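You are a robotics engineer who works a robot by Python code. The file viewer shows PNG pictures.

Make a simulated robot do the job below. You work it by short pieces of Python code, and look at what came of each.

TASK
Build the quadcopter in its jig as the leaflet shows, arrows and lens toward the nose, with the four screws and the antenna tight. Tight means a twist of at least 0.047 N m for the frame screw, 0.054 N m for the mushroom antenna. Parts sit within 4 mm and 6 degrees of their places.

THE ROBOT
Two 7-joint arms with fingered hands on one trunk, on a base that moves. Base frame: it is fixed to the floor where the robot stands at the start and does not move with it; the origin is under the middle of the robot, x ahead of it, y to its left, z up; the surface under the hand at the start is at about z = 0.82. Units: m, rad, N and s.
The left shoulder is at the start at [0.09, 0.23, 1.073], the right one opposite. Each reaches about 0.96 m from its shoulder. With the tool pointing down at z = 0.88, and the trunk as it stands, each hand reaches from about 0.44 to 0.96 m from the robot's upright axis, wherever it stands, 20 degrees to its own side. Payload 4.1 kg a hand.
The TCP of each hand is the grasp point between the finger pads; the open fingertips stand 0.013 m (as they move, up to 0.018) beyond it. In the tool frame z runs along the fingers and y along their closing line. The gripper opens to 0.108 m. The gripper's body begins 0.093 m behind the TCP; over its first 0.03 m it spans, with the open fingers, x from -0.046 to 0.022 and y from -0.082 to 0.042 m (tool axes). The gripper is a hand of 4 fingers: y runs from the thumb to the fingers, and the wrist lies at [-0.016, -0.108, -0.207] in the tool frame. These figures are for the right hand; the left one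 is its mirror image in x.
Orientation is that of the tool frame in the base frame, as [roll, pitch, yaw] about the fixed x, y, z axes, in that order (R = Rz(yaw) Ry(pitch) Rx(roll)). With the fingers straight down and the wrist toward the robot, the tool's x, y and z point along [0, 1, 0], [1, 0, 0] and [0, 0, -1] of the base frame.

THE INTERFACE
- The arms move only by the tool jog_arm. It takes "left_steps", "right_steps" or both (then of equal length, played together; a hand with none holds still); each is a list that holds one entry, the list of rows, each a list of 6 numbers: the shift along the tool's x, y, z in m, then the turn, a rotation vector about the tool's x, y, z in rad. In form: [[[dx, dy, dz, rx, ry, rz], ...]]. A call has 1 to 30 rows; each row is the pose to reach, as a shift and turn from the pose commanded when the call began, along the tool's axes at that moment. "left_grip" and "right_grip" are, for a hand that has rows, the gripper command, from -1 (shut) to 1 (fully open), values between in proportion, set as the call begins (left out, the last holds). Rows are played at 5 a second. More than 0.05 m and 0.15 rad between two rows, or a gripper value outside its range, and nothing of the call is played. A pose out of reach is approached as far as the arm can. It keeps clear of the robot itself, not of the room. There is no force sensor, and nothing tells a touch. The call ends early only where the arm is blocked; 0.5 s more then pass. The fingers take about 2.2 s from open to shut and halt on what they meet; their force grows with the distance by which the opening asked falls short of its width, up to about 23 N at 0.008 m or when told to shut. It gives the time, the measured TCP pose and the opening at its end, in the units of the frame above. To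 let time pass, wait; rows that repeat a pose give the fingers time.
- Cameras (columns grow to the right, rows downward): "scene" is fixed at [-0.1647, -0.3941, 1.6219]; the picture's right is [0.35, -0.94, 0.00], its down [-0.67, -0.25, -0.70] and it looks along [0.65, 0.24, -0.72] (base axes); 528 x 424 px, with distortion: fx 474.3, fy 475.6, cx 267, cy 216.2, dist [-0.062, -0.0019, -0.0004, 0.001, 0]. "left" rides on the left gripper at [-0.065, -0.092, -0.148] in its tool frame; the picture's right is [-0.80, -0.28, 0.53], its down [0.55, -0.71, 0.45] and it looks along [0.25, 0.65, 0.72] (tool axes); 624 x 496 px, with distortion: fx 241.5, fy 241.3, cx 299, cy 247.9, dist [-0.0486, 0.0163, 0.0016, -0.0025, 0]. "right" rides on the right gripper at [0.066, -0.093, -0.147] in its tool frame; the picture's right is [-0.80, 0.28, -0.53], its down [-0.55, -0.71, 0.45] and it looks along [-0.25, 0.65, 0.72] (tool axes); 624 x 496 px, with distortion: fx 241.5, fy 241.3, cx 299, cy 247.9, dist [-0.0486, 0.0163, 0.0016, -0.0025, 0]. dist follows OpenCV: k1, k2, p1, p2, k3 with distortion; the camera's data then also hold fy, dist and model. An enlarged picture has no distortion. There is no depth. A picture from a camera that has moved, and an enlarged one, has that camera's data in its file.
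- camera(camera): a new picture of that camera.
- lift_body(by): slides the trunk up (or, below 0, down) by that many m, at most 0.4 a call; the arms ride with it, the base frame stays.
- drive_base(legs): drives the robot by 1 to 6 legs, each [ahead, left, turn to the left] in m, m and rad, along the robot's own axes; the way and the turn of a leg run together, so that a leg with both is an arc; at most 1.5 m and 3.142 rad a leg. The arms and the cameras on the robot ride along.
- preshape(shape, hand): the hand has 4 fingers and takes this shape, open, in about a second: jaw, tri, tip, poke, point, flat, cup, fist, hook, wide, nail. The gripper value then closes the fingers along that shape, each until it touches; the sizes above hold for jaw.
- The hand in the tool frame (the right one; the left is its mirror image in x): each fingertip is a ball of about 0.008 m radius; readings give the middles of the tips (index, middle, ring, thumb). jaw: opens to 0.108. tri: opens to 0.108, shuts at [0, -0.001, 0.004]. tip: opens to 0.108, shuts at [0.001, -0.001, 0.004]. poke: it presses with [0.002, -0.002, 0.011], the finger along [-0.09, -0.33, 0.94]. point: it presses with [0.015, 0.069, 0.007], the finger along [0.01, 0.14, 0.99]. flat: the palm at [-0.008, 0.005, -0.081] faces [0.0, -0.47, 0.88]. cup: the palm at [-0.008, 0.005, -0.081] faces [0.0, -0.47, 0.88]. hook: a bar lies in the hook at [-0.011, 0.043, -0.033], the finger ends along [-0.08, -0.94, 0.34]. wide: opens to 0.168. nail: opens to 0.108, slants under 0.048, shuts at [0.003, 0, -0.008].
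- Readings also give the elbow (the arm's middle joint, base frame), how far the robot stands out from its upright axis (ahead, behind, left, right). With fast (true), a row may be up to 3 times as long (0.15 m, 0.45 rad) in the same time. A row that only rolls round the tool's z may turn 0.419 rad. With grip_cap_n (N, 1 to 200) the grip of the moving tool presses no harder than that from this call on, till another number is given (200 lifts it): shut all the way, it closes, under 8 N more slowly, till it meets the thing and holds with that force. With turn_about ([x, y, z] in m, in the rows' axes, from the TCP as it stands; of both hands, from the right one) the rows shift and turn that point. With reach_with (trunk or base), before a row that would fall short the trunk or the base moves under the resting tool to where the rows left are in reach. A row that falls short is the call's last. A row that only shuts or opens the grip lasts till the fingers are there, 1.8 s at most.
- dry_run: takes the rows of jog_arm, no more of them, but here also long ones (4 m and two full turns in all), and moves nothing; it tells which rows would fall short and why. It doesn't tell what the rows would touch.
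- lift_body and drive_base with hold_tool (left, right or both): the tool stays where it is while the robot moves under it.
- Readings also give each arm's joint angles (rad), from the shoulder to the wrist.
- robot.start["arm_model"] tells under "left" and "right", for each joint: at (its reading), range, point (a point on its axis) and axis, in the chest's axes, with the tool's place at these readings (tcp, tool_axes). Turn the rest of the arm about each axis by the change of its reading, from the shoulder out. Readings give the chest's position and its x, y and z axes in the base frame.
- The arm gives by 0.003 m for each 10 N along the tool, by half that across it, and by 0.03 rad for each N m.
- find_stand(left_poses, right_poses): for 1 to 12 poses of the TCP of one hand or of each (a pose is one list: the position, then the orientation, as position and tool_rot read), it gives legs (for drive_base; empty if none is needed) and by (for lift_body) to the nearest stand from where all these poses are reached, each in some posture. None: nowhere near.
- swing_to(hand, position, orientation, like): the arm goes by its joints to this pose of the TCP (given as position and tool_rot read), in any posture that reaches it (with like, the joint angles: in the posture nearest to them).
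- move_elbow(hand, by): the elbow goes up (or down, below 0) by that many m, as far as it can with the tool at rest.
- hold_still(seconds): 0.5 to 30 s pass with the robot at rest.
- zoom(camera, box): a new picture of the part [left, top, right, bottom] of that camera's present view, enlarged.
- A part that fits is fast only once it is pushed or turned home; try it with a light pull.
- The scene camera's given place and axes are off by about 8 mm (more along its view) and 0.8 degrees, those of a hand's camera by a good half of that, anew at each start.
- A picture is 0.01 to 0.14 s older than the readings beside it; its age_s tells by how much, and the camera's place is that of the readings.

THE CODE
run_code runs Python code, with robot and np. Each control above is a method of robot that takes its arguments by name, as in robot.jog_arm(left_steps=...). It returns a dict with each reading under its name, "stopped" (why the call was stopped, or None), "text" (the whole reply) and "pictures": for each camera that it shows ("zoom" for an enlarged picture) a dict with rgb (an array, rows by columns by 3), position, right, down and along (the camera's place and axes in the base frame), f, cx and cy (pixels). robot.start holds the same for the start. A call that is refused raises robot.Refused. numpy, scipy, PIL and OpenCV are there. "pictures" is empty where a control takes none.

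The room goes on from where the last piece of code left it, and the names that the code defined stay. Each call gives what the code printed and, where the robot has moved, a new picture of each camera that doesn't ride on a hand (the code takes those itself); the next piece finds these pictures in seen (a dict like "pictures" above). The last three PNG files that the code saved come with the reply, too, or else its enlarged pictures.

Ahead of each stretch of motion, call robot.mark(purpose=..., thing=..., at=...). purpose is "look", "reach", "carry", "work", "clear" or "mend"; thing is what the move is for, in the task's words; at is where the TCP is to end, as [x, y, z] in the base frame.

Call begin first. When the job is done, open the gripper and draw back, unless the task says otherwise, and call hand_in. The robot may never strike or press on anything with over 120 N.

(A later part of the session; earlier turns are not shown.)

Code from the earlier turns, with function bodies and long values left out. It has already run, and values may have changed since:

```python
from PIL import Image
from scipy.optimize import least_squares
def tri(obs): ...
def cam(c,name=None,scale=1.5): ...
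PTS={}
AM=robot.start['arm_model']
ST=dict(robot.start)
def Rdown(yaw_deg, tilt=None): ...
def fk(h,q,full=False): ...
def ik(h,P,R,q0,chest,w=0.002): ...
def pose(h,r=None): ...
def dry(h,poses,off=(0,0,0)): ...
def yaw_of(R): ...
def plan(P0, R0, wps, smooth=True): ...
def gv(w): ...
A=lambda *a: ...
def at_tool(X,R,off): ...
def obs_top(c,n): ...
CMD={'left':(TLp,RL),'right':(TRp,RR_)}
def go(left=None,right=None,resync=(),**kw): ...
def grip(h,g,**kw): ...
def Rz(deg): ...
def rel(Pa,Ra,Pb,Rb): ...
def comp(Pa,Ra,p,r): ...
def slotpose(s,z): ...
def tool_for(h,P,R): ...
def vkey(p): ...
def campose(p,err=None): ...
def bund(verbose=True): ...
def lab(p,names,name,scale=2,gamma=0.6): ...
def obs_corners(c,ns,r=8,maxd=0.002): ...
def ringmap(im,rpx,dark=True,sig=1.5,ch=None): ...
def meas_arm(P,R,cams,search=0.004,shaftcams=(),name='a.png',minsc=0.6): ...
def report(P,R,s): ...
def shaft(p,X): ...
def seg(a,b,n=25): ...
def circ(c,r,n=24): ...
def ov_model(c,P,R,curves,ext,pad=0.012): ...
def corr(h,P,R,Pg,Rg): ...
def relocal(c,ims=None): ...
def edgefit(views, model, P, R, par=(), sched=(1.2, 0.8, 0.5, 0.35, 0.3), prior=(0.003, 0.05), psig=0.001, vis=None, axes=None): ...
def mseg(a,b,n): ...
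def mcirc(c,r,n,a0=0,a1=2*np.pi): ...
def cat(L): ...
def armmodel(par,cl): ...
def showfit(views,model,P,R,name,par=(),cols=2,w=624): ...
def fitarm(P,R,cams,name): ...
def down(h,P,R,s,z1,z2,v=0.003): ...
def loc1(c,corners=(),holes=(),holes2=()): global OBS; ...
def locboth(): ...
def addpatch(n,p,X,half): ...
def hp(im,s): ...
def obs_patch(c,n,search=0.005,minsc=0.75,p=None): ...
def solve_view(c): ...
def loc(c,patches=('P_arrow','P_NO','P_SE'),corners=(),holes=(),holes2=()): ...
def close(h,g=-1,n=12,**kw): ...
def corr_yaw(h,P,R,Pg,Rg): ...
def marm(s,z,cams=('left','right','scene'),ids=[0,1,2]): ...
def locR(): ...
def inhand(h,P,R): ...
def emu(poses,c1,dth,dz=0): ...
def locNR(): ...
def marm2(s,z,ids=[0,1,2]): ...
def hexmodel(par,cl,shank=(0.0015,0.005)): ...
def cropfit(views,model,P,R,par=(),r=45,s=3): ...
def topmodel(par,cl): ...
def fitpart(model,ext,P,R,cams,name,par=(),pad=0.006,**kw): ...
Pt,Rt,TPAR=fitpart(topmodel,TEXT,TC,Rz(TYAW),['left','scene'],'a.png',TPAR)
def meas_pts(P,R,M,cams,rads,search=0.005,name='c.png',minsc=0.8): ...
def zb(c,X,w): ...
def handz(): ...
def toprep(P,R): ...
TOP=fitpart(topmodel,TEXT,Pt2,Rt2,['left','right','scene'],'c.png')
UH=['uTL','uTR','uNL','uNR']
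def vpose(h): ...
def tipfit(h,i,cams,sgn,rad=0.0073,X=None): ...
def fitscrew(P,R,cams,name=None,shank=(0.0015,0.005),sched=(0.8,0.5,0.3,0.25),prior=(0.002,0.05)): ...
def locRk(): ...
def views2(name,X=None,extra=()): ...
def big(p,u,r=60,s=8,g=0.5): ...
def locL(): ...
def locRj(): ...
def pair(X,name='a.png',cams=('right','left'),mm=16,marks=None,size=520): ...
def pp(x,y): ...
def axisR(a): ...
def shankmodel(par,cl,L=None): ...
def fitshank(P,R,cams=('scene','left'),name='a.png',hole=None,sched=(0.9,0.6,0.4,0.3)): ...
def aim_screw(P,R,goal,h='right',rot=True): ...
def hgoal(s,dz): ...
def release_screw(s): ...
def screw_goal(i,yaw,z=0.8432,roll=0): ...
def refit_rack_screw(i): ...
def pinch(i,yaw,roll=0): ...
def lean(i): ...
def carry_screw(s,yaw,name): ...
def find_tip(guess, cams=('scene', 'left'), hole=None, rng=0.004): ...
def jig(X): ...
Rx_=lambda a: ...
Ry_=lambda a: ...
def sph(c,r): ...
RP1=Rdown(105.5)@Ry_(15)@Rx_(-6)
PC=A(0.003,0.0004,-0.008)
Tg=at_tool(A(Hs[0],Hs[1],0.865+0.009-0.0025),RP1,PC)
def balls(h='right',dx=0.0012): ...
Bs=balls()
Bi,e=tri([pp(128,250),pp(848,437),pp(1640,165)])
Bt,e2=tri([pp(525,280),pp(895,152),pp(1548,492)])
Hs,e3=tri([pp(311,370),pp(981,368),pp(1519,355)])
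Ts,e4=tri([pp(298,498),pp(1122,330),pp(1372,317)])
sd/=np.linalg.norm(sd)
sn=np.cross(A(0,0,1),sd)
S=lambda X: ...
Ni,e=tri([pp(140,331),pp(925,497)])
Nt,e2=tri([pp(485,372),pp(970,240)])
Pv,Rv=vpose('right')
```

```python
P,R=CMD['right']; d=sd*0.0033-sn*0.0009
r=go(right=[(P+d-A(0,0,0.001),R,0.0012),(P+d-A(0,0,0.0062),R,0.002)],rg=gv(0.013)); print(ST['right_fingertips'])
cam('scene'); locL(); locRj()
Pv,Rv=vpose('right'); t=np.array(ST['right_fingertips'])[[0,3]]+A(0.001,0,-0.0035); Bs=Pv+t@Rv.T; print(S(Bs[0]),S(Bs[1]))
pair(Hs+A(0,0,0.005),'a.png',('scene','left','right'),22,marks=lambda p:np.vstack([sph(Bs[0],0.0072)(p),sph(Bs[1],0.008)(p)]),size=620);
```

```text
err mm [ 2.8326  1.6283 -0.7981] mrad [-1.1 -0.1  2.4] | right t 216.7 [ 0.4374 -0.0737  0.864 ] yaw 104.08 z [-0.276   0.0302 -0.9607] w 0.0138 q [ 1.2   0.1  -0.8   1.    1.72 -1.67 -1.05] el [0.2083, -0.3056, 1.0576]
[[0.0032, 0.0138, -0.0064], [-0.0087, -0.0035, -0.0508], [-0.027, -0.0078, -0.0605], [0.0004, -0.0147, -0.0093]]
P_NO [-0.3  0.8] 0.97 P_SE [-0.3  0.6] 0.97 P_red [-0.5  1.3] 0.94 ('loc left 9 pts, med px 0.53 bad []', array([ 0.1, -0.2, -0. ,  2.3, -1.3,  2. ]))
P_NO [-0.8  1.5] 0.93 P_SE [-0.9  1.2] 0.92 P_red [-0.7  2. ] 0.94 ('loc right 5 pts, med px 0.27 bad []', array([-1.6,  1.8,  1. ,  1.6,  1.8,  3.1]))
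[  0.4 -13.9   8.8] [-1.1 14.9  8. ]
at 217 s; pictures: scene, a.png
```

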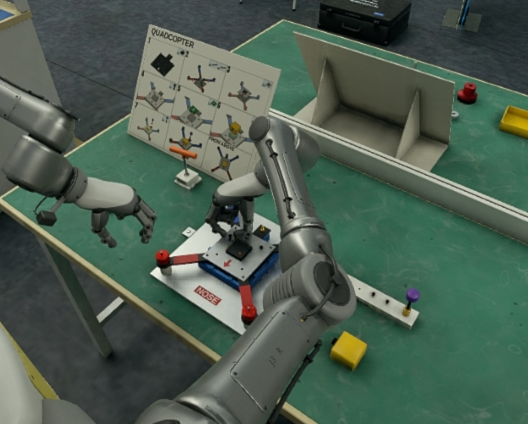

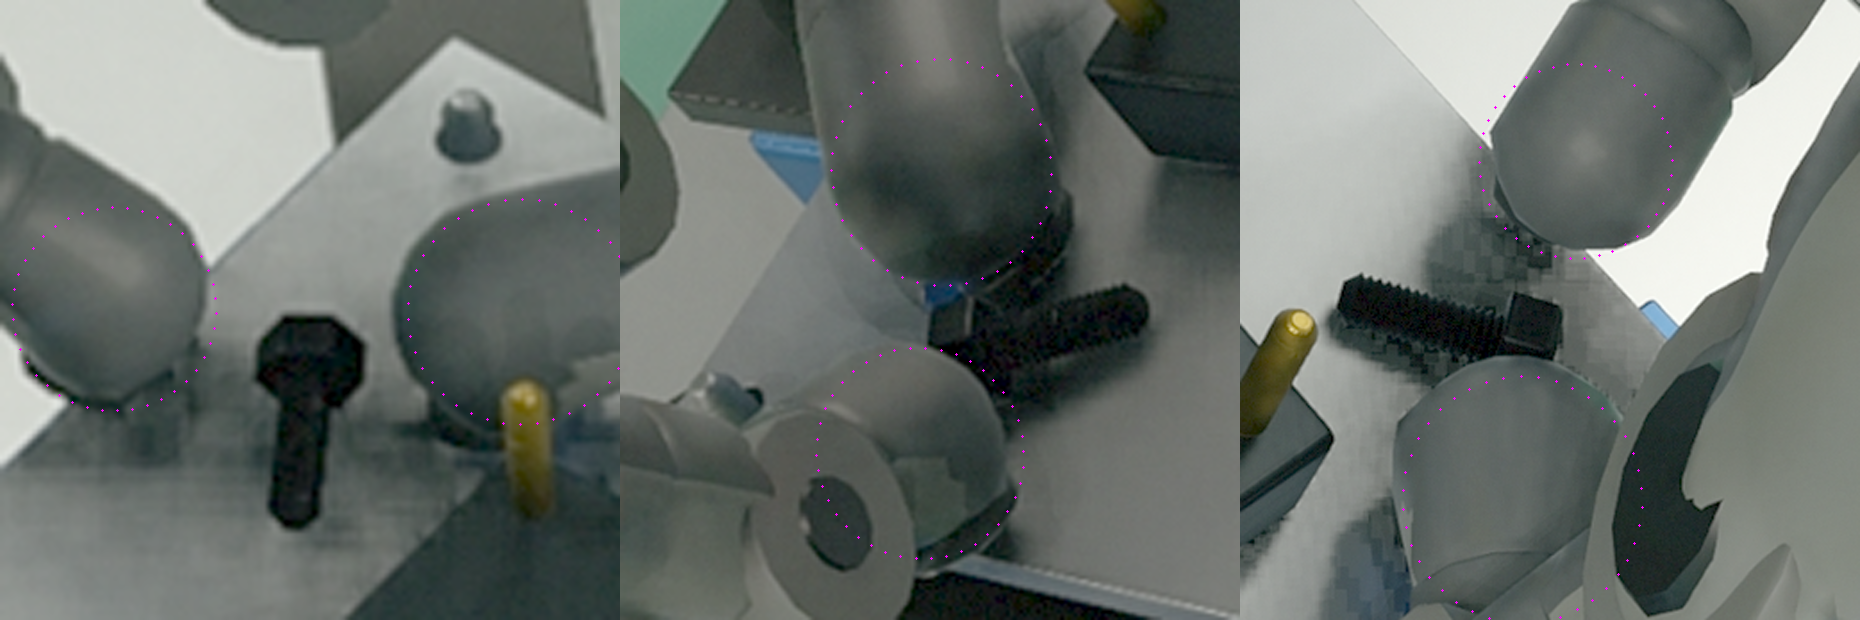

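```python
close('right',n=3,grip_cap_n=5)
cam('scene'); locL(); cam('right')
pair(Hs+A(0,0,0.003),'a.png',('scene','left','right'),20,size=620);
```

```text
right t 218.2 [ 0.4374 -0.074   0.864 ] yaw 104.08 z [-0.276   0.0302 -0.9607] w 0.0015 q [ 1.2   0.1  -0.8   1.    1.72 -1.67 -1.05] el [0.2083, -0.3056, 1.0576]
[[0.0027, 0.0073, -0.0082], [-0.0094, -0.0038, -0.0577], [-0.0268, -0.0078, -0.0655], [0.0015, -0.0091, -0.0083]]
P_NO [-0.2  0.8] 0.97 P_SE [-0.2  0.6] 0.97 P_red [-0.4  1.4] 0.94 ('loc left 9 pts, med px 0.52 bad []', array([ 0.2, -0.2, -0.1,  2.4, -1.4,  2. ]))
at 218 s; pictures: scene, a.png
```

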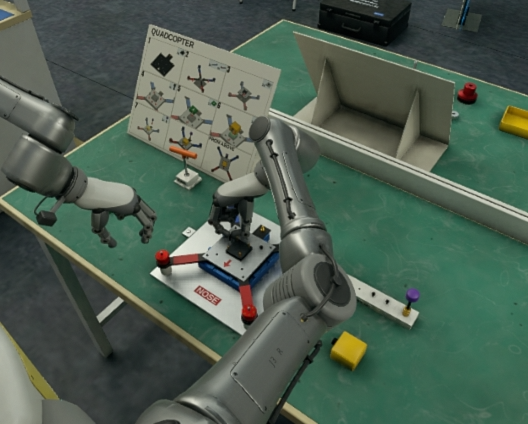

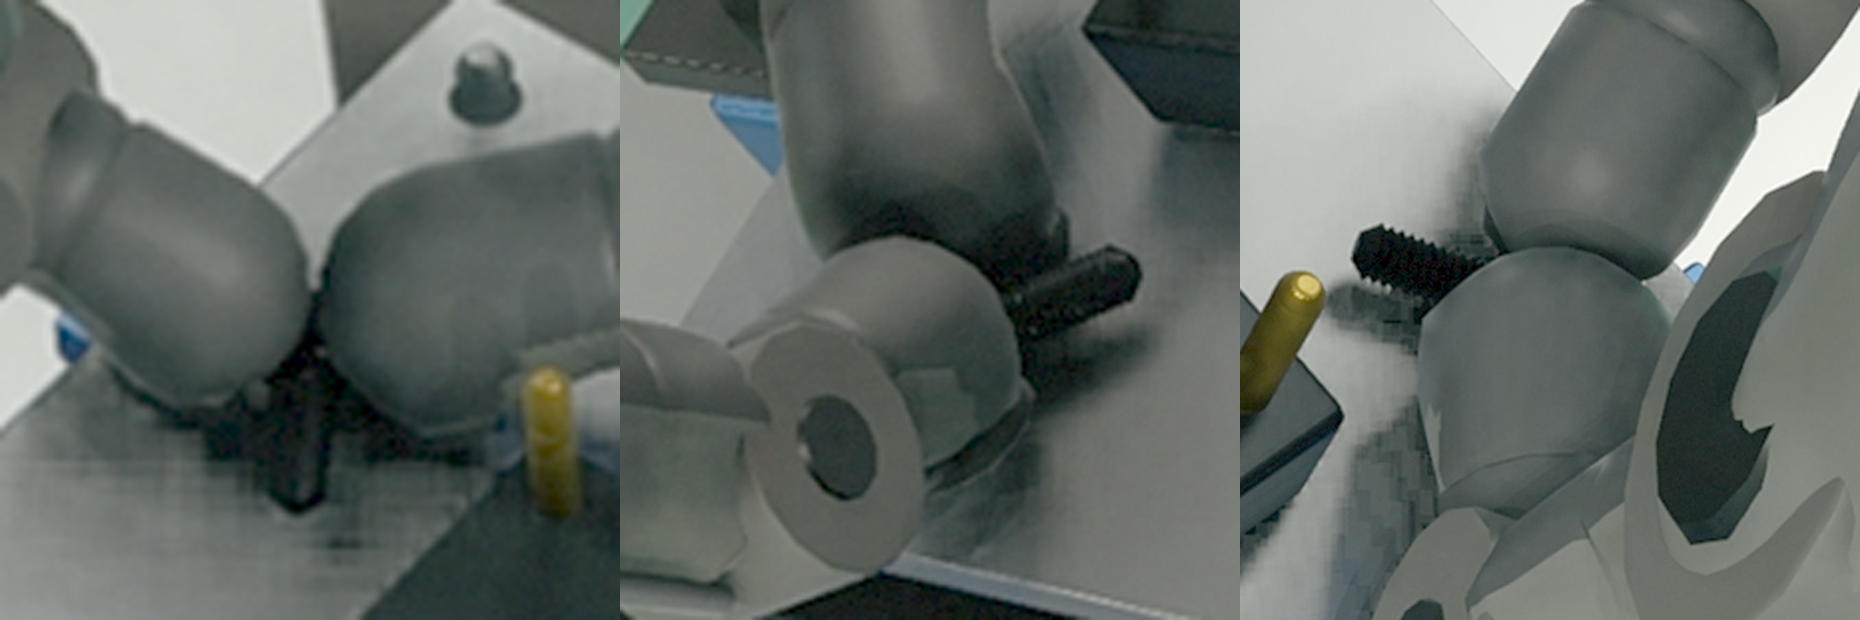

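```python
P,R=CMD['right']
r=go(right=[(P+A(0,0,0.007),R,0.004)]); print(ST['right_fingertips'])
cam('scene'); locL(); cam('right')
pair(Hs+A(0,0,0.006),'a.png',('scene','left','right'),20,size=620);
```

```text
err mm [1.4326 1.3283 0.6019] mrad [-1.1 -0.1  2.4] | right t 219.3 [ 0.436  -0.074   0.8724] yaw 104.08 z [-0.276   0.0302 -0.9607] w 0.0021 q [ 1.21  0.1  -0.79  1.02  1.72 -1.68 -1.03] el [0.2107, -0.3054, 1.0569]
[[0.0027, 0.0073, -0.0082], [-0.0094, -0.0038, -0.0577], [-0.0267, -0.0073, -0.0662], [0.0015, -0.0091, -0.0083]]
P_NO [-0.3  0.8] 0.97 P_SE [-0.2  0.7] 0.97 P_red [-0.5  1.4] 0.94 ('loc left 9 pts, med px 0.43 bad []', array([ 0.1, -0.3, -0.1,  2.3, -1.2,  1.9]))
at 219 s; pictures: scene, a.png
```

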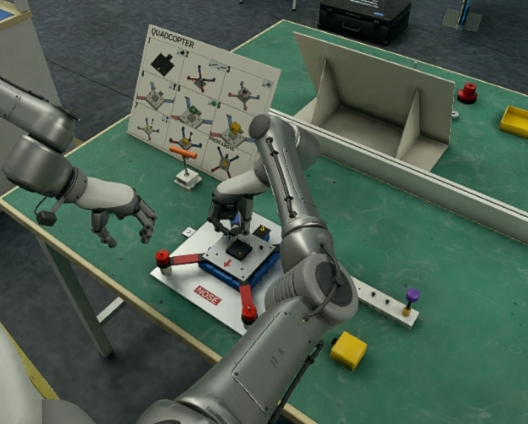

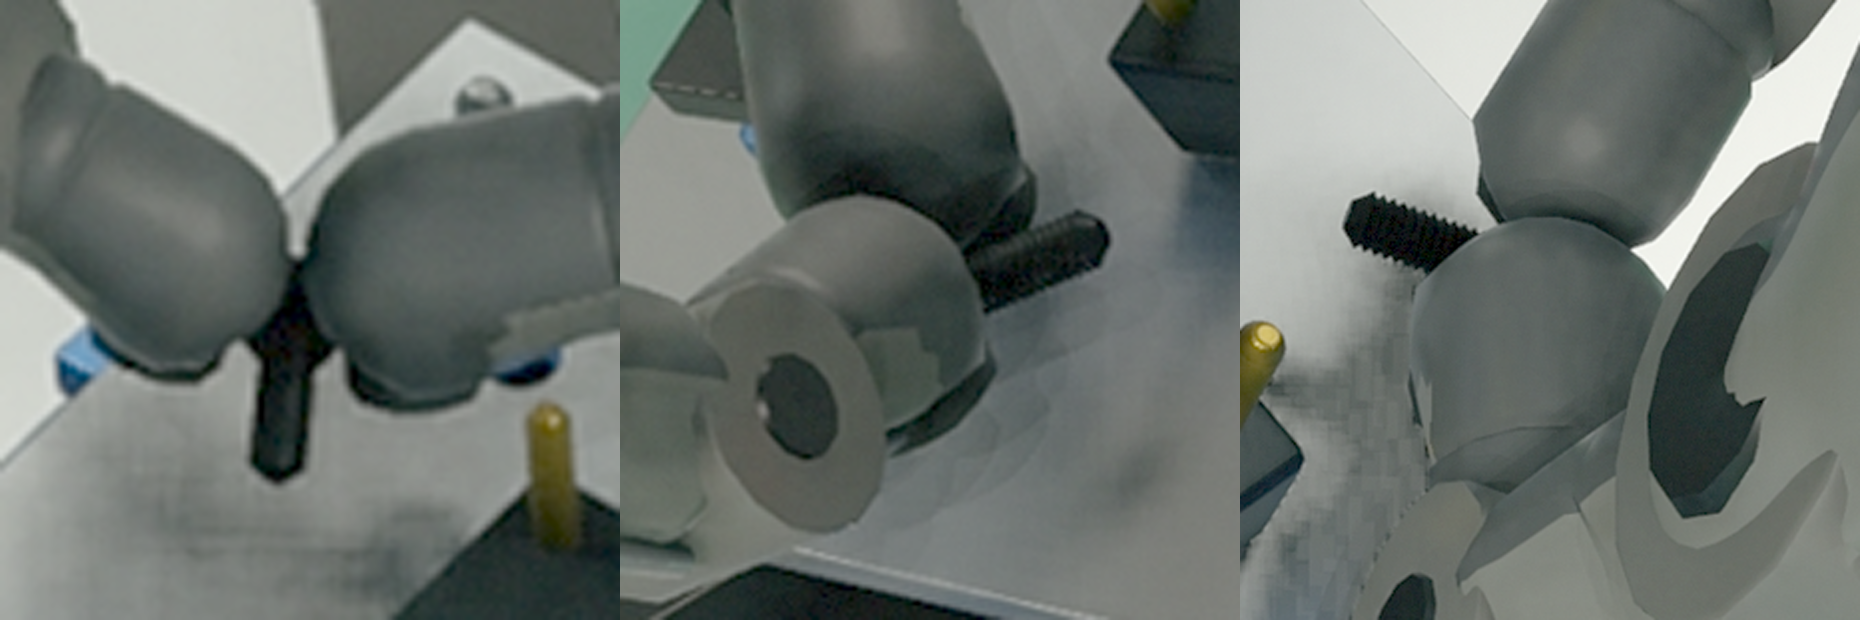

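```python
locRj()
pair(Hs+A(0,0,0.006),None,('scene','left','right'),20,size=620);
T3,e=tri([pp(277,472),pp(1100,230),pp(1352,214)]); print(T3,e)
ax=-(sd*np.cos(0.05)); 
Ps,Rs_=fitshank(T3,axisR(ax),cams=('scene','left','right'),sched=(1.2,0.8,0.5,0.3))
Pv,Rv=vpose('right'); Pr,Rr=pose('right'); SIN=Rr.T@(-Rs_[:,2]); TIN=Rr.T@(Ps-Pr); print('axis in tool',SIN,'tip in tool (gauge)',TIN*1000, 'vpose',Rv.T@(Ps-Pv)*1000)
```

```text
P_NO [-0.  -0.6] 0.95 P_SE [ 0.  -0.6] 0.94 P_red [-0.3  0.1] 0.94 ('loc right 5 pts, med px 0.36 bad []', array([-0.3,  1.1, -0. ,  2.4,  2.5,  6.8]))
[ 0.4234 -0.0792  0.8758] [0.00026637556040316296, 0.0002032357735232968, 0.0001094321664231625]
 fit: [('scene', 30, 0.21), ('left', 29, 0.1), ('right', 22, 0.13)] P [ 0.4233 -0.0798  0.8751] ypr [-13.68  84.41 -35.92] 
tip [ 0.4233 -0.0798  0.8751] lean deg (x,y) [52.8 21.7] 
axis in tool [ 0.9357 -0.151   0.3187] tip in tool (gauge) [14.0554 -2.2911  0.7089] vpose [14.4002 -1.9246  0.4091]
at 219 s; pictures: a.png
```

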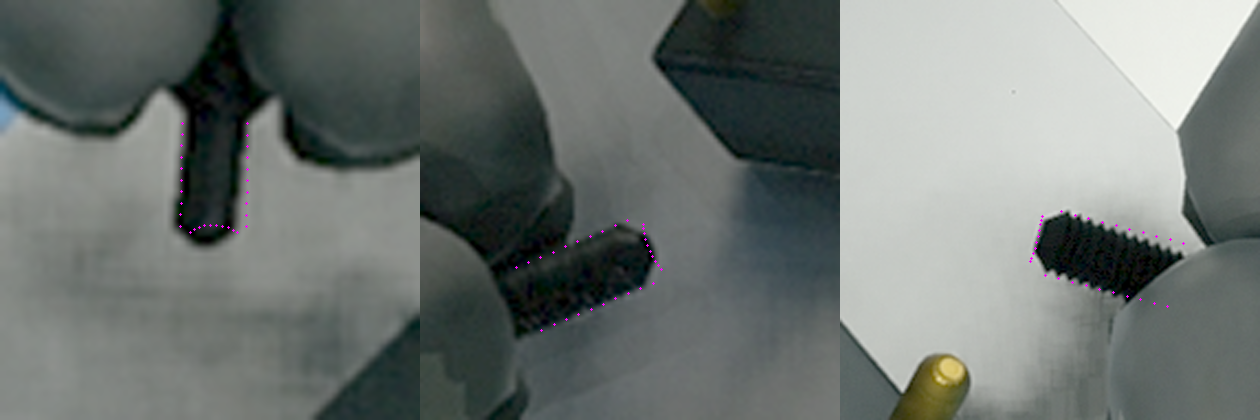

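```python
STOP=0.007
def shankmodel(par,cl,L=None):
    d=cl[:2]/np.linalg.norm(cl[:2]); n=A(-d[1],d[0],0)*0.00188; a0=np.arctan2(d[1],d[0]); el=cl[2]/np.linalg.norm(cl); top=0.004 if el>0.65 else STOP
    if el<0: a0+=np.pi
    tip=mcirc([0,0,0.0005],0.00185,10,a0-1.1,a0+1.1) if abs(el)>0.5 else mcirc([0,0,0.0],0.0014,10,a0-0.9,a0+0.9)
    return cat([mseg(n+[0,0,0.001],n+[0,0,top],10),mseg(-n+[0,0,0.001],-n+[0,0,top],10),tip])
Ps,Rs_=fitshank(T3,axisR(ax),cams=('scene','left','right'),sched=(0.8,0.5,0.3,0.25))
SIN=Rr.T@(-Rs_[:,2]); TIN=Rr.T@(Ps-A(0,0,0.0025)-Pr); print('axis in tool',SIN,'tip in tool',TIN*1000, 'vpose',Rv.T@(Ps-A(0,0,0.0025)-Pv)*1000)
```

```text
fit: [('scene', 30, 0.1), ('left', 30, 0.04), ('right', 23, 0.14)] P [ 0.4236 -0.0791  0.8758] ypr [-80.99  71.6  -97.22] 
tip [ 0.4236 -0.0791  0.8758] lean deg (x,y) [55.1 15.6] 
axis in tool [ 0.9754 -0.027   0.2189] tip in tool [13.0778 -1.8582  2.4394] vpose [13.4189 -1.4958  2.1384]
at 219 s; pictures: a.png
```

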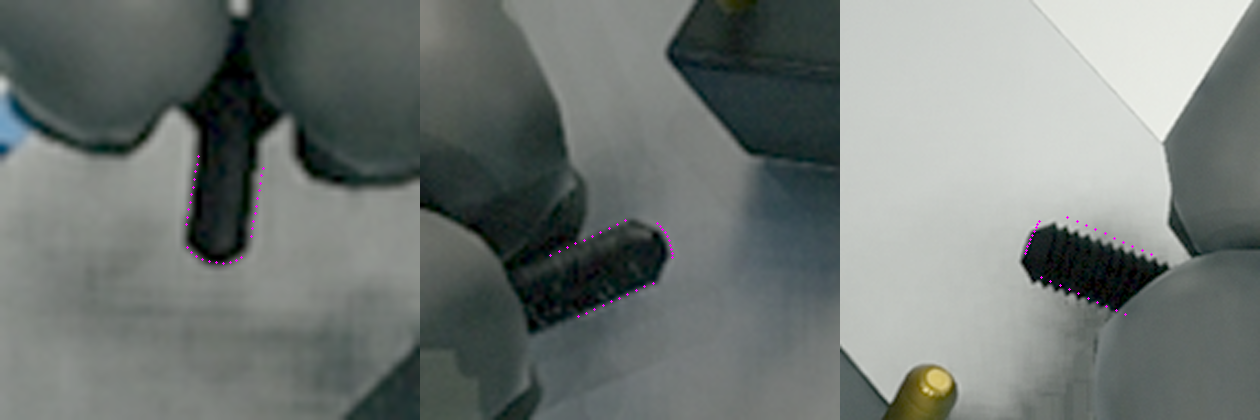

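```python
TIN=A(0.0132,-0.0017,0.0023)
U=PTS['uNL']; RPL=Rdown(79)@Ry_(-72)
print('screw axis at place',RPL@SIN)
TPL=at_tool(U+A(0,0,0.005-0.0025),RPL,TIN)
P,R=CMD['right']
Rm=Rdown(98)@Ry_(-8)@Rx_(-4)
RW=[(P+A(-0.003,0,0.018),R,0.012),(P+(TPL-P)*0.3+A(0,0,0.034),Rm,0.02,0.14),(TPL+A(0,0,0.016),RPL,0.02,0.14),(TPL,RPL,0.008)]
chest=np.array(ST['chest position']); CA=np.array(ST['chest axes']).T
def ikw(h,P,R,q0):
    q,e,el=ik(h,CA.T@(np.array(P)-chest),CA.T@R,q0,np.zeros(3)); return q,e,chest+CA@el
q=np.array(ST['right_joint angles'])
for Pp,Rp in plan(P,R,RW,True)[::2]:
    q,e,el=ikw('right',Pp,Rp,q); c=Pp+Rp@A(0.066,-0.093,-0.147)
    print(np.round(q,2),round(e,4),np.round(el,3),'cam',np.round(jig(c)*1000),'mcp',np.round(jig(Pp+Rp@A(0.01,0.035,-0.095))*1000))
CL=A(-0.065,-0.092,-0.148); CR=np.array([[-0.80,-0.28,0.53],[0.55,-0.71,0.45],[0.25,0.65,0.72]])
for yaw,roll,pos in[(-60,0,(0.53,0.07,0.96)),(-60,-15,(0.53,0.07,0.96)),(-70,0,(0.52,0.07,0.96)),(-75,0,(0.52,0.06,0.96)),(-70,0,(0.55,0.04,0.97))]:
    Rl=Rdown(yaw)@Ry_(roll); c=A(*pos)+Rl@CL; v=CR@(Rl.T@(U-c)); print(yaw,roll,np.round(jig(c)*1000),np.round(241*v[:2]/v[2]+[299,248]),dry('left',[(A(*pos),Rl)]))
print(ST['left_fingertips'])
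```

```text
screw axis at place [-0.0967 -0.0088 -0.9953]
[ 1.25  0.15 -0.89  1.02  1.84 -1.62 -1.05] 0.0 [ 0.216 -0.315  1.074] cam [-50.  68. 158.] mcp [-19. -69. 106.]
[ 1.27  0.21 -0.96  1.1   1.91 -1.55 -1.02] 0.0 [ 0.215 -0.334  1.088] cam [-42.  70. 172.] mcp [-14. -67. 121.]
[ 1.22  0.34 -0.98  1.42  1.82 -1.35 -0.92] 0.0 [ 0.195 -0.385  1.082] cam [ -7.  81. 177.] mcp [  6. -60. 132.]
[ 1.16  0.45 -1.01  1.7   1.62 -1.16 -0.8 ] 0.0 [ 0.171 -0.424  1.07 ] cam [ 34.  90. 172.] mcp [ 30. -55. 137.]
[ 1.05  0.5  -1.04  1.94  1.25 -1.04 -0.63] 0.0 [ 0.141 -0.447  1.04 ] cam [ 80.  93. 150.] mcp [ 58. -52. 126.]
[ 0.9   0.49 -1.07  2.1   0.79 -1.02 -0.52] 0.0 [ 0.107 -0.448  0.989] cam [120.  92. 118.] mcp [ 83. -52. 108.]
[ 0.74  0.45 -1.12  2.16  0.34 -1.   -0.49] 0.0 [ 0.066 -0.432  0.933] cam [153.  86.  80.] mcp [105. -55.  87.]
[ 0.56  0.39 -1.16  2.14 -0.09 -0.91 -0.5 ] 0.0 [ 0.015 -0.405  0.881] cam [176.  77.  37.] mcp [121. -59.  64.]
[ 0.45  0.36 -1.16  2.07 -0.33 -0.8  -0.49] 0.0 [-0.018 -0.386  0.856] cam [183.  72.   6.] mcp [127. -61.  43.]
[ 0.44  0.36 -1.17  2.05 -0.35 -0.78 -0.48] 0.0 [-0.021 -0.387  0.855] cam [183.  72.  -2.] mcp [127. -61.  35.]
-60 0 [  40. -223.  243.] [501. 185.] row 1 (row 1: joint 7 at its end (1 is at the shoulder); short by 0.066 m and 0.07 rad; another posture of the arm reaches the last pose; with reach_with the robot looks for a place from which the rows are in reach)
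-60 -15 [  12. -252.  255.] [470. 228.] row 1 (row 1: joint 7 at its end (1 is at the shoulder); short by 0.1 m and 0.175 rad; another posture of the arm reaches the last pose; with reach_with the robot looks for a place from which the rows are in reach)
-70 0 [  45. -239.  243.] [454. 178.] row 1 (row 1: joint 7 at its end (1 is at the shoulder); short by 0.095 m and 0.157 rad; another posture of the arm reaches the last pose; with reach_with the robot looks for a place from which the rows are in reach)
-75 0 [  39. -239.  243.] [441. 182.] row 1 (row 1: joint 7 at its end (1 is at the shoulder); short by 0.106 m and 0.227 rad; another posture of the arm reaches the last pose; with reach_with the robot looks for a place from which the rows are in reach)
-70 0 [   8. -218.  253.] [499. 194.] row 1 (row 1: joint 7 at its end (1 is at the shoulder); short by 0.114 m and 0.175 rad; another posture of the arm reaches the last pose; with reach_with the robot looks for a place from which the rows are in reach)
[[-0.0086, 0.0302, 0.0043], [0.0092, 0.0302, 0.0046], [0.0269, -0.0064, -0.0605], [0.003, -0.0304, 0.0032]]
at 219 s; pictures: scene
```

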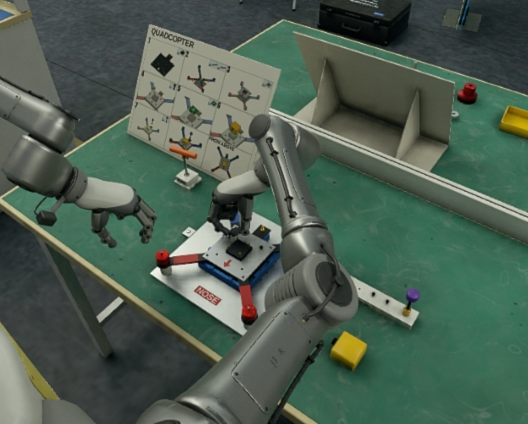

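```python
qL=np.array(ST['left_joint angles']); PL0,RL0=pose('left'); out=[]
for yaw in(-60,-50,-40,-30):
  for roll in(0,15,30):
    for az,dist in[(78,0.30),(85,0.30),(78,0.25)]:
        Rl=Rdown(yaw)@Ry_(roll); a=np.radians(164.26-az); c=U+dist*A(np.cos(a),np.sin(a),np.tan(np.radians(24))); Pl=c-Rl@CL
        v=CR@(Rl.T@(U-c)); uv=241*v[:2]/v[2]+[299,248]
        if Pl[2]<0.848 or v[2]<0 or not(10<uv[0]<610 and 10<uv[1]<480): print('   skip',yaw,roll,az,dist,np.round(Pl,3),np.round(uv)); continue
        q,e,el=ikw('left',Pl,Rl,qL); print(yaw,roll,az,dist,np.round(Pl,3),np.round(uv),np.round(q,2),round(e,4),np.round(el,2))
```

```text
-60 0 78 0.3 [0.506 0.184 0.85 ] [448.  16.] [ 1.87  1.28 -2.53  1.81 -2.82 -0.13 -1.69] 0.0137 [0.33 0.39 1.34]
   skip -60 0 85 0.3 [0.542 0.179 0.85 ] [501. -10.]
   skip -60 0 78 0.25 [0.502 0.134 0.828] [448.  16.]
   skip -60 15 78 0.3 [0.537 0.202 0.872] [481. -91.]
   skip -60 15 85 0.3 [0.573 0.197 0.872] [ 554. -157.]
   skip -60 15 78 0.25 [0.534 0.152 0.85 ] [481. -91.]
   skip -60 30 78 0.3 [0.562 0.217 0.903] [ 510. -258.]
   skip -60 30 85 0.3 [0.599 0.212 0.903] [ 619. -425.]
   skip -60 30 78 0.25 [0.559 0.167 0.88 ] [ 510. -258.]
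   skip -50 0 78 0.3 [0.512 0.202 0.85 ] [528. -22.]
   skip -50 0 85 0.3 [0.549 0.198 0.85 ] [603. -54.]
   skip -50 0 78 0.25 [0.509 0.153 0.828] [528. -22.]
   skip -50 15 78 0.3 [0.54  0.226 0.872] [ 594. -192.]
   skip -50 15 85 0.3 [0.576 0.221 0.872] [ 723. -300.]
   skip -50 15 78 0.25 [0.537 0.176 0.85 ] [ 594. -192.]
   skip -50 30 78 0.3 [0.562 0.244 0.903] [ 690. -531.]
   skip -50 30 85 0.3 [0.599 0.24  0.903] [ 991. -966.]
   skip -50 30 78 0.25 [0.559 0.195 0.88 ] [ 690. -531.]
   skip -40 0 78 0.3 [0.516 0.222 0.85 ] [641. -69.]
   skip -40 0 85 0.3 [0.552 0.217 0.85 ] [ 756. -111.]
   skip -40 0 78 0.25 [0.512 0.172 0.828] [641. -69.]
   skip -40 15 78 0.3 [0.539 0.249 0.872] [ 801. -363.]
   skip -40 15 85 0.3 [0.575 0.245 0.872] [1088. -588.]
   skip -40 15 78 0.25 [0.536 0.2   0.85 ] [ 801. -363.]
   skip -40 30 78 0.3 [0.558 0.272 0.903] [ 1256. -1343.]
   skip -40 30 85 0.3 [0.594 0.267 0.903] [ 4361. -5711.]
   skip -40 30 78 0.25 [0.554 0.222 0.88 ] [ 1256. -1343.]
   skip -30 0 78 0.3 [0.516 0.241 0.85 ] [ 820. -133.]
   skip -30 0 85 0.3 [0.552 0.237 0.85 ] [1024. -198.]
   skip -30 0 78 0.25 [0.512 0.192 0.828] [ 820. -133.]
   skip -30 15 78 0.3 [0.534 0.273 0.872] [1299. -750.]
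   skip -30 15 85 0.3 [0.57  0.268 0.872] [ 2483. -1640.]
   skip -30 15 78 0.25 [0.53  0.223 0.85 ] [1299. -750.]
   skip -30 30 78 0.3 [0.548 0.298 0.903] [-20462.  29082.]
   skip -30 30 85 0.3 [0.584 0.293 0.903] [-1251.  2136.]
   skip -30 30 78 0.25 [0.545 0.248 0.88 ] [-20462.  29082.]
at 219 s; pictures: none, as the robot has not moved
```

```python
def fkw(h,q):
    P,R,pts,axs=fk(h,q,True); return chest+CA@P,CA@R,chest+pts@CA.T
lo,hi=np.array(AM['left']['range']).T
LH=np.array([[-0.009,0.03,0.012],[0.009,0.03,0.012],[0.003,-0.03,0.012],[0.03,0.03,-0.04],[0.04,0.0,-0.1],[-0.02,0.04,-0.1],[-0.02,-0.07,-0.1],[0.016,-0.108,-0.207],CL])
def view_cost(q,az0,el0,show_=False):
    Pl,Rl,pts=fkw('left',q); c=Pl+Rl@CL; d=c-U; dist=np.hypot(*d[:2]); az=164.26-np.degrees(np.arctan2(d[1],d[0])); el=np.degrees(np.arctan2(d[2],dist))
    v=CR@(Rl.T@(U-c)); uv=241*v[:2]/max(v[2],0.02)+[299,248]; H=Pl+LH@Rl.T
    dd=np.hypot(H[:,0]-0.607,H[:,1]-0.12); lf=(H[:,:2]-A(0.615,-0.034))@A(0.959,-0.285)
    r=[max(0,az0-az),max(0,el-el0),100*max(0,dist-0.33),100*max(0,0.2-dist),max(0,uv[0]-570)/5,max(0,330-uv[0])/5,max(0,45-uv[1])/5,max(0,uv[1]-450)/5]
    r+=list(300*np.maximum(0,0.865-H[:,2]))+list(300*np.minimum(np.maximum(0,0.075-dd),np.maximum(0,0.96-H[:,2])))+list(300*np.maximum(0,lf+0.04))+list(0.8*(q-qL))+[100*max(0,1.0-pts[3][2])]
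    if show_: print('az',round(az),'el',round(el),'dist',round(dist,2),'uv',np.round(uv),'P',np.round(Pl,3),'z',np.round(Rl[:,2],2),'yaw',round(yaw_of(Rl)),'q',np.round(q,2),'el',np.round(pts[3],2)); return Pl,Rl
    return r
SOL={}
for az0,el0 in[(76,22),(85,24),(110,45)]:
    s=least_squares(view_cost,np.clip(qL,lo+0.15,hi-0.15),bounds=(lo+0.12,hi-0.12),args=(az0,el0)); print(round(s.cost,2)); SOL[az0]=view_cost(s.x,az0,el0,True); print(dry('left',[SOL[az0]]))
```

```text
0.4
az 76 el 22 dist 0.33 uv [570.  45.] P [0.538 0.201 0.895] z [ 0.28 -0.22 -0.94] yaw -52 q [ 1.49  1.64 -1.97  1.86 -2.62 -0.06 -2.09] el [0.25 0.5  1.28]
every row is in reach
1.01
az 85 el 24 dist 0.31 uv [466. 407.] P [0.507 0.113 0.88 ] z [-0.16 -0.91 -0.37] yaw -8 q [ 1.12  1.46 -1.81  1.65 -2.18 -0.49 -1.24] el [0.29 0.48 1.21]
every row is in reach
0.43
az 110 el 45 dist 0.21 uv [570. 450.] P [0.508 0.117 0.892] z [-0.34 -0.45 -0.83] yaw 17 q [ 1.38  1.41 -1.7   1.7  -1.5   0.81 -1.76] el [0.31 0.45 1.25]
every row is in reach
at 219 s; pictures: scene
```

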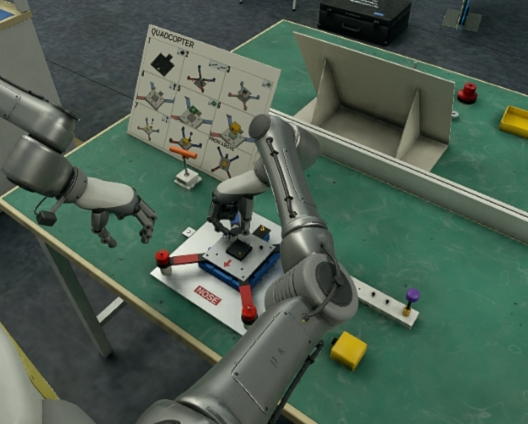

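```python
def view_cost2(q):
    Pl,Rl,pts=fkw('left',q); c=Pl+Rl@CL; v=CR@(Rl.T@(U-c)); uv=241*v[:2]/max(v[2],0.02)+[299,248]; H=Pl+LH@Rl.T
    return list(view_cost(q,113,38))+[max(0,uv[0]-530)/5,max(0,uv[1]-430)/5]+list(300*np.maximum(0,0.89-H[:,2]))+list(300*np.maximum(0,0.085-np.hypot(H[:,0]-0.607,H[:,1]-0.12))*(H[:,2]<0.97))
s=least_squares(view_cost2,A(1.38,1.41,-1.7,1.7,-1.5,0.81,-1.76),bounds=(lo+0.12,hi-0.12)); print(s.cost); OBSL=view_cost(s.x,113,38,True)
H=OBSL[0]+LH@OBSL[1].T; print(np.round(H,3))
RPL=Rdown(80)@Ry_(-72); TPL=at_tool(U+A(0,0,0.006-0.0025),RPL,TIN)
RW=[(P+A(-0.003,0,0.018),R,0.012),(P+(TPL-P)*0.3+A(0,0,0.034),Rm,0.02,0.14),(TPL+A(0,0,0.016),RPL,0.02,0.14),(TPL,RPL,0.008)]
ps_=go(right=RW,left=[(*OBSL,0.03,0.12)],test=True)
for Pp,Rp in ps_['left'][::3]:
    H=Pp+LH@Rp.T; print(np.round(Pp,3),'min z',round(H[:,2].min(),3),'to driver',round(np.hypot(H[:,0]-0.607,H[:,1]-0.12).min(),3))
```

```text
0.7472116690053225
az 113 el 38 dist 0.29 uv [530. 430.] P [0.501 0.17  0.92 ] z [-0.49 -0.53 -0.7 ] yaw 39 q [ 1.37  1.45 -1.69  1.53 -1.17  1.12 -1.83] el [0.3  0.46 1.25]
[[0.517 0.17  0.891]
 [0.505 0.184 0.89 ]
 [0.476 0.153 0.933]
 [0.516 0.226 0.925]
 [0.522 0.252 0.987]
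 [0.585 0.226 0.963]
 [0.525 0.178 1.041]
 [0.532 0.243 1.14 ]
 [0.567 0.16  1.094]]
19 rows: ['every row is in reach']
[0.317 0.087 0.926] min z 0.914 to driver 0.25
[0.351 0.102 0.925] min z 0.908 to driver 0.208
[0.389 0.119 0.924] min z 0.902 to driver 0.155
[0.426 0.136 0.923] min z 0.897 to driver 0.102
[0.463 0.153 0.922] min z 0.893 to driver 0.084
[0.498 0.169 0.921] min z 0.89 to driver 0.059
[0.501 0.17  0.92 ] min z 0.89 to driver 0.057
at 219 s; pictures: scene
```

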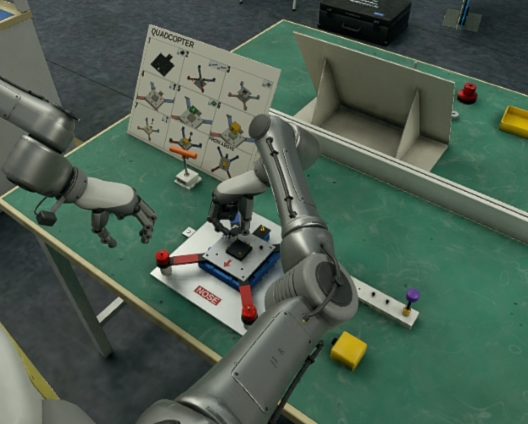

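```python
robot.mark(purpose='mend',thing='fallen frame screw',at=TPL.tolist())
r=go(right=RW,left=[(*OBSL,0.03,0.12)]); print(ST['right_fingertips'])
cam('scene'); cam('left','b.png',1.5); cam('right','c.png',1.5)
pair(U+A(0,0,0.006),'a.png',('left','right'),20,size=700);
```

```text
err mm [ 1.4087  0.0918 -0.1063] mrad [-1.4  3.1 -4.8] | left t 223.5 [0.5021 0.1703 0.9203] yaw 38.50 z [-0.4936 -0.5245 -0.6938] w 0.0438 q [ 1.46  1.45 -1.84  1.54 -1.11  1.07 -1.87] el [0.3016, 0.4477, 1.273]
 err mm [ 1.9709  0.2549 -0.6864] mrad [ 2.1 -1.8 -2.8] | right t 223.5 [ 0.3879 -0.0666  0.8808] yaw 79.84 z [ 0.9367 -0.1672 -0.3077] w 0.001 q [ 0.35  0.29 -1.08  2.06 -0.26 -0.77 -0.68] el [-0.0442, -0.3603, 0.8373]
[[0.0027, 0.0073, -0.0082], [-0.0086, -0.0031, -0.0589], [-0.0267, -0.0073, -0.0662], [0.0025, -0.0079, -0.0087]]
at 223 s; pictures: scene, b.png, c.png, a.png
```

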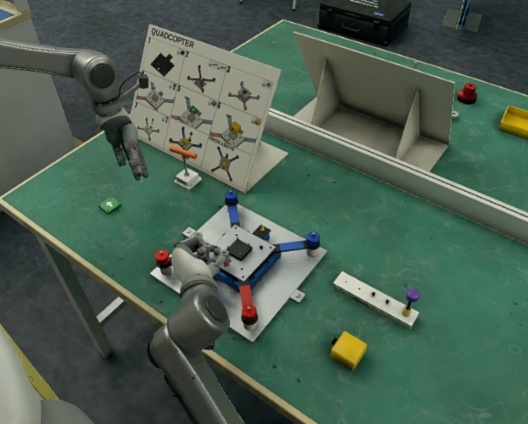

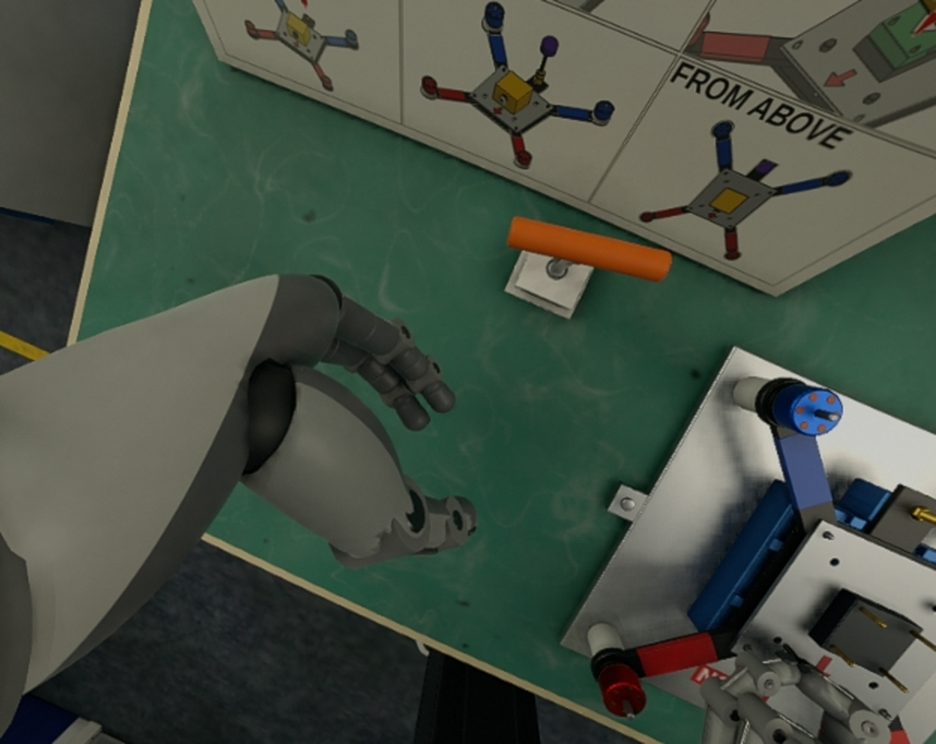

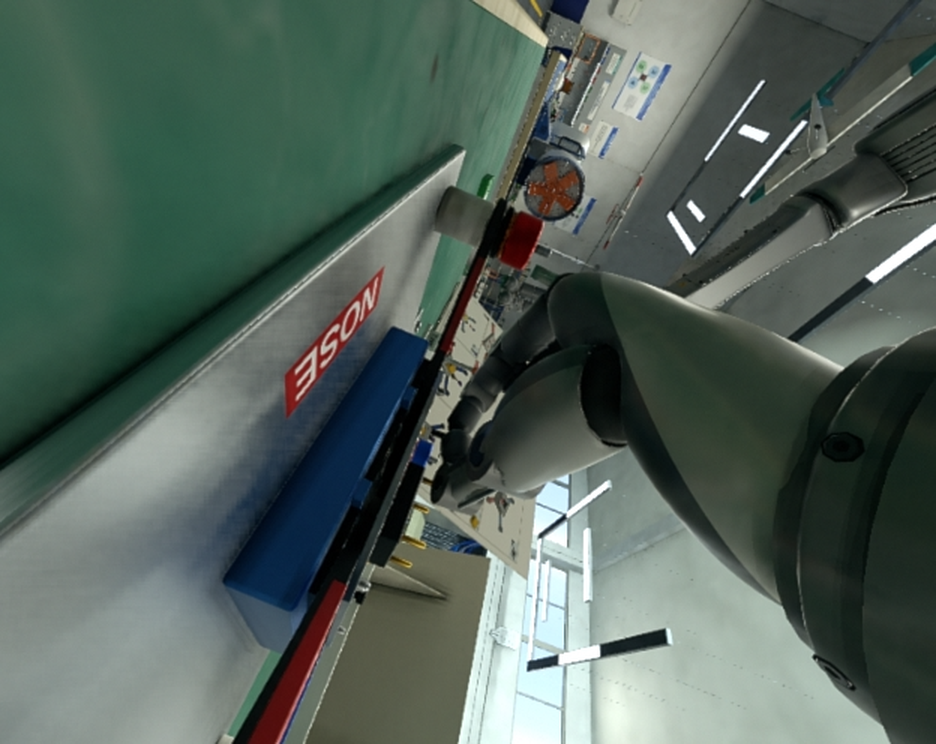

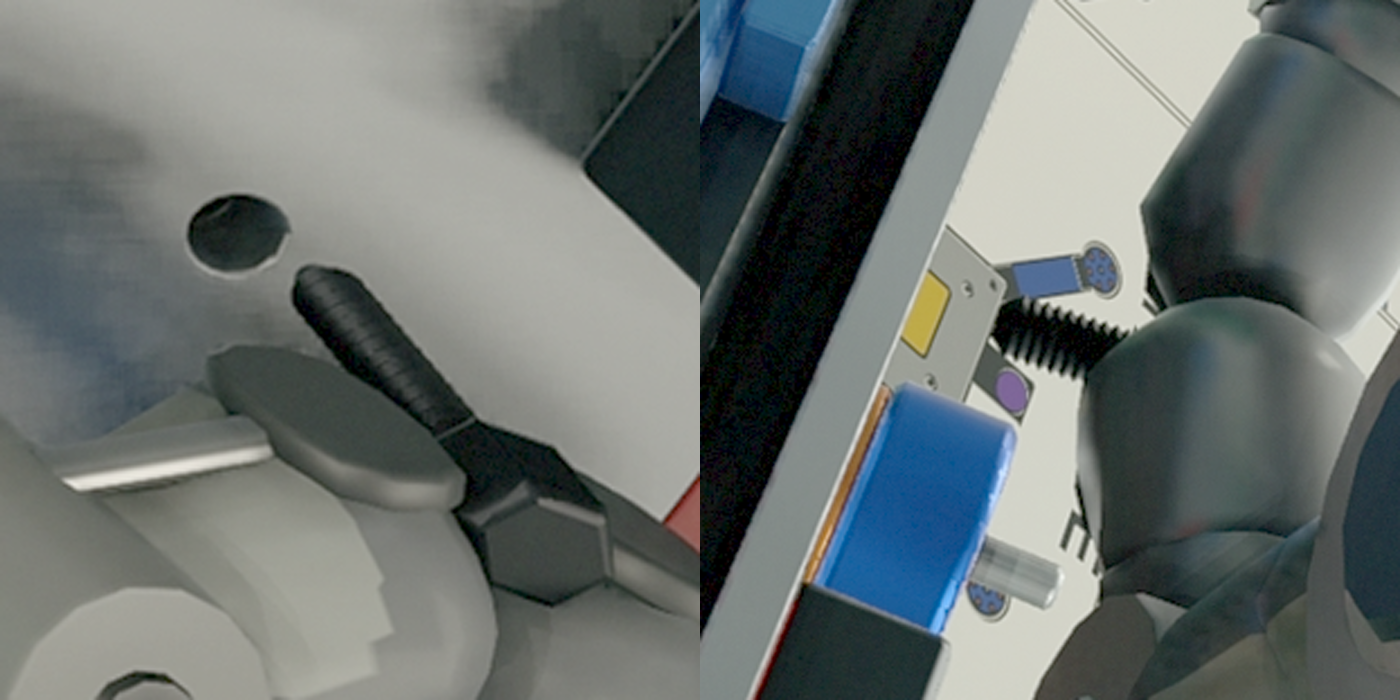

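```python
print({k:np.round(v,4).tolist() for k,v in PTS.items()}); print(UH)
loc('left',patches=(),holes=[UH]); 
```

```text
{'bA0': [0.6113, -0.2221, 0.8279], 'bA1': [0.6306, -0.2273, 0.828], 'bA2': [0.6499, -0.2325, 0.828], 'bAm': [0.7356, -0.2553, 0.8577], 'bB0': [0.5387, -0.4417, 0.8279], 'bB1': [0.5581, -0.4464, 0.8279], 'bB2': [0.5775, -0.451, 0.8279], 'bBm': [0.664, -0.4717, 0.8577], 'g0': [0.4807, 0.2602, 0.8306], 'g1': [0.4694, 0.2319, 0.8306], 'g2': [0.441, 0.2432, 0.8306], 'g3': [0.4523, 0.2715, 0.8306], 'hNL': [0.3844, -0.068, 0.8558], 'hNR': [0.3666, -0.1305, 0.8559], 'hTL': [0.447, -0.0856, 0.8558], 'hTR': [0.4292, -0.1484, 0.8558], 'k0': [0.4492, -0.3179, 0.8382], 'k1': [0.4145, -0.3079, 0.8382], 'k2': [0.368, -0.4717, 0.8381], 'k3': [0.4026, -0.4814, 0.838], 'p0': [0.6655, 0.3925, 0.8247], 'p1': [0.6527, 0.3002, 0.8247], 'p2': [0.5603, 0.313, 0.8247], 'p3': [0.5731, 0.4052, 0.8247], 'q0': [0.6495, 0.3805, 0.8247], 'q1': [0.6407, 0.3161, 0.8247], 'q2': [0.5762, 0.325, 0.8247], 'q3': [0.5851, 0.3893, 0.8247], 'rA0': [0.7778, -0.1715, 0.8279], 'rA1': [0.7578, -0.1706, 0.828], 'rA2': [0.7378, -0.1697, 0.8279], 'rAm': [0.6489, -0.1654, 0.8577], 'rB0': [0.3326, -0.4695, 0.8279], 'rB1': [0.3132, -0.4651, 0.8279], 'rB2': [0.2936, -0.4607, 0.8279], 'sNL': [0.3943, -0.0854, 0.8615], 'sNR': [0.3841, -0.1209, 0.8614], 'sTL': [0.4295, -0.0954, 0.8615], 'sTR': [0.4195, -0.1308, 0.8614], 'sma': [0.4857, -0.1306, 0.8678], 'tNL': [0.375, -0.0506, 0.8687], 'tNR': [0.3491, -0.1403, 0.8687], 'tTL': [0.4646, -0.0758, 0.8687], 'tTR': [0.439, -0.1658, 0.8687], 'e0': [0.6299, 0.3653, 0.8466], 'e1': [0.6259, 0.3353, 0.8466], 'e2': [0.5956, 0.3397, 0.8466], 'e3': [0.5998, 0.3697, 0.8466], 'rC1': [0.6835, -0.1316, 0.8279], 'rC2': [0.6636, -0.1296, 0.828], 'rC0': [0.7051, -0.1347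, 0.8269], 'rCm': [0.575, -0.1206, 0.8577], 'a0': [0.3579, -0.0943, 0.8558], 'a1': [0.3647, -0.1037, 0.8558], 'a2': [0.3687, -0.0897, 0.8558], 'a3': [0.3746, -0.1015, 0.8559], 'a4': [0.376, -0.0969, 0.8558], 'cNL': [0.3682, -0.0392, 0.8558], 'cNR': [0.3387, -0.1464, 0.8558], 'cTR': [0.4451, -0.1771, 0.8558], 'cT1': [0.5008, -0.1204, 0.8557], 'cT2': [0.4933, -0.1469, 0.8557], 'n0': [0.3227, -0.0529, 0.8302], 'n1': [0.3063, -0.1106, 0.8302], 'n2': [0.2891, -0.1057, 0.8302], 'n3': [0.3055, -0.0479, 0.8301], 'P_arrow': [0.3679, -0.0976, 0.8559], 'P_NO': [0.3101, -0.0654, 0.8301], 'P_SE': [0.3017, -0.0946, 0.83], 'uNL': [0.3838, -0.0682, 0.8647], 'uNR': [0.3661, -0.1309, 0.8647], 'uTL': [0.4464, -0.0858, 0.8648], 'uTR': [0.4287, -0.1486, 0.8648], 'P_red': [0.3686, -0.0976, 0.8648]}
['uTL', 'uTR', 'uNL', 'uNR']
('loc left 3 pts, med px 0.30 bad []', array([ 0.3,  0.3, -0.3, -2.6,  0.8, -1.4]))
at 223 s; pictures: 1243_zoom.png
```

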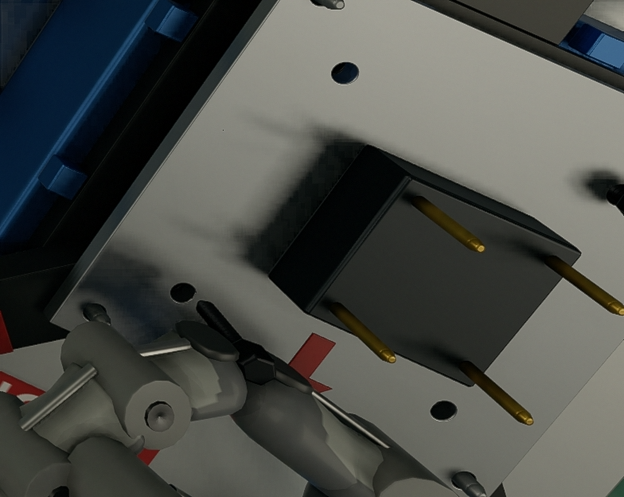

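```python
print(TPAR)
def jw(n,l,z): return TOP[0]+Rz(164.26)@A(n,-l,0)*0.001+A(0,0,z*0.001)
def lm(p):
    L=[]
    for n in(-15.3,15.3):
        for l in(-15.3,15.3): L+=[jw(n,l,z) for z in np.arange(10,22.1,2)]
    for n in(-19.5,19.5):
        for l in(-19.5,19.5): L+=[jw(n,l,z) for z in np.arange(0,10.1,2)]
    for k in('tNL','tNR','tTL','tTR'): L+=[PTS[k],PTS[k]-A(0,0,0.002)]
    w=TPAR[2]*1000
    L+=[jw(w,l,0) for l in np.arange(-w,w+1,w/10)]+[U,U+A(0,0,0.006)]
    return np.array(L)
ims=[]
for X in(jw(45,45,5),jw(19,12,10),jw(19,-18,10)):
    ims+=pair(X,None,('right',),18,marks=lm,size=620)
Image.fromarray(np.hstack(ims)).save('a.png')
pair(jw(0,0,12),'b.png',('left',),35,marks=lm,size=800);
```

```text
[0.0466 0.0325 0.0539 0.0195 0.0099 0.0025]
at 223 s; pictures: a.png, b.png
```

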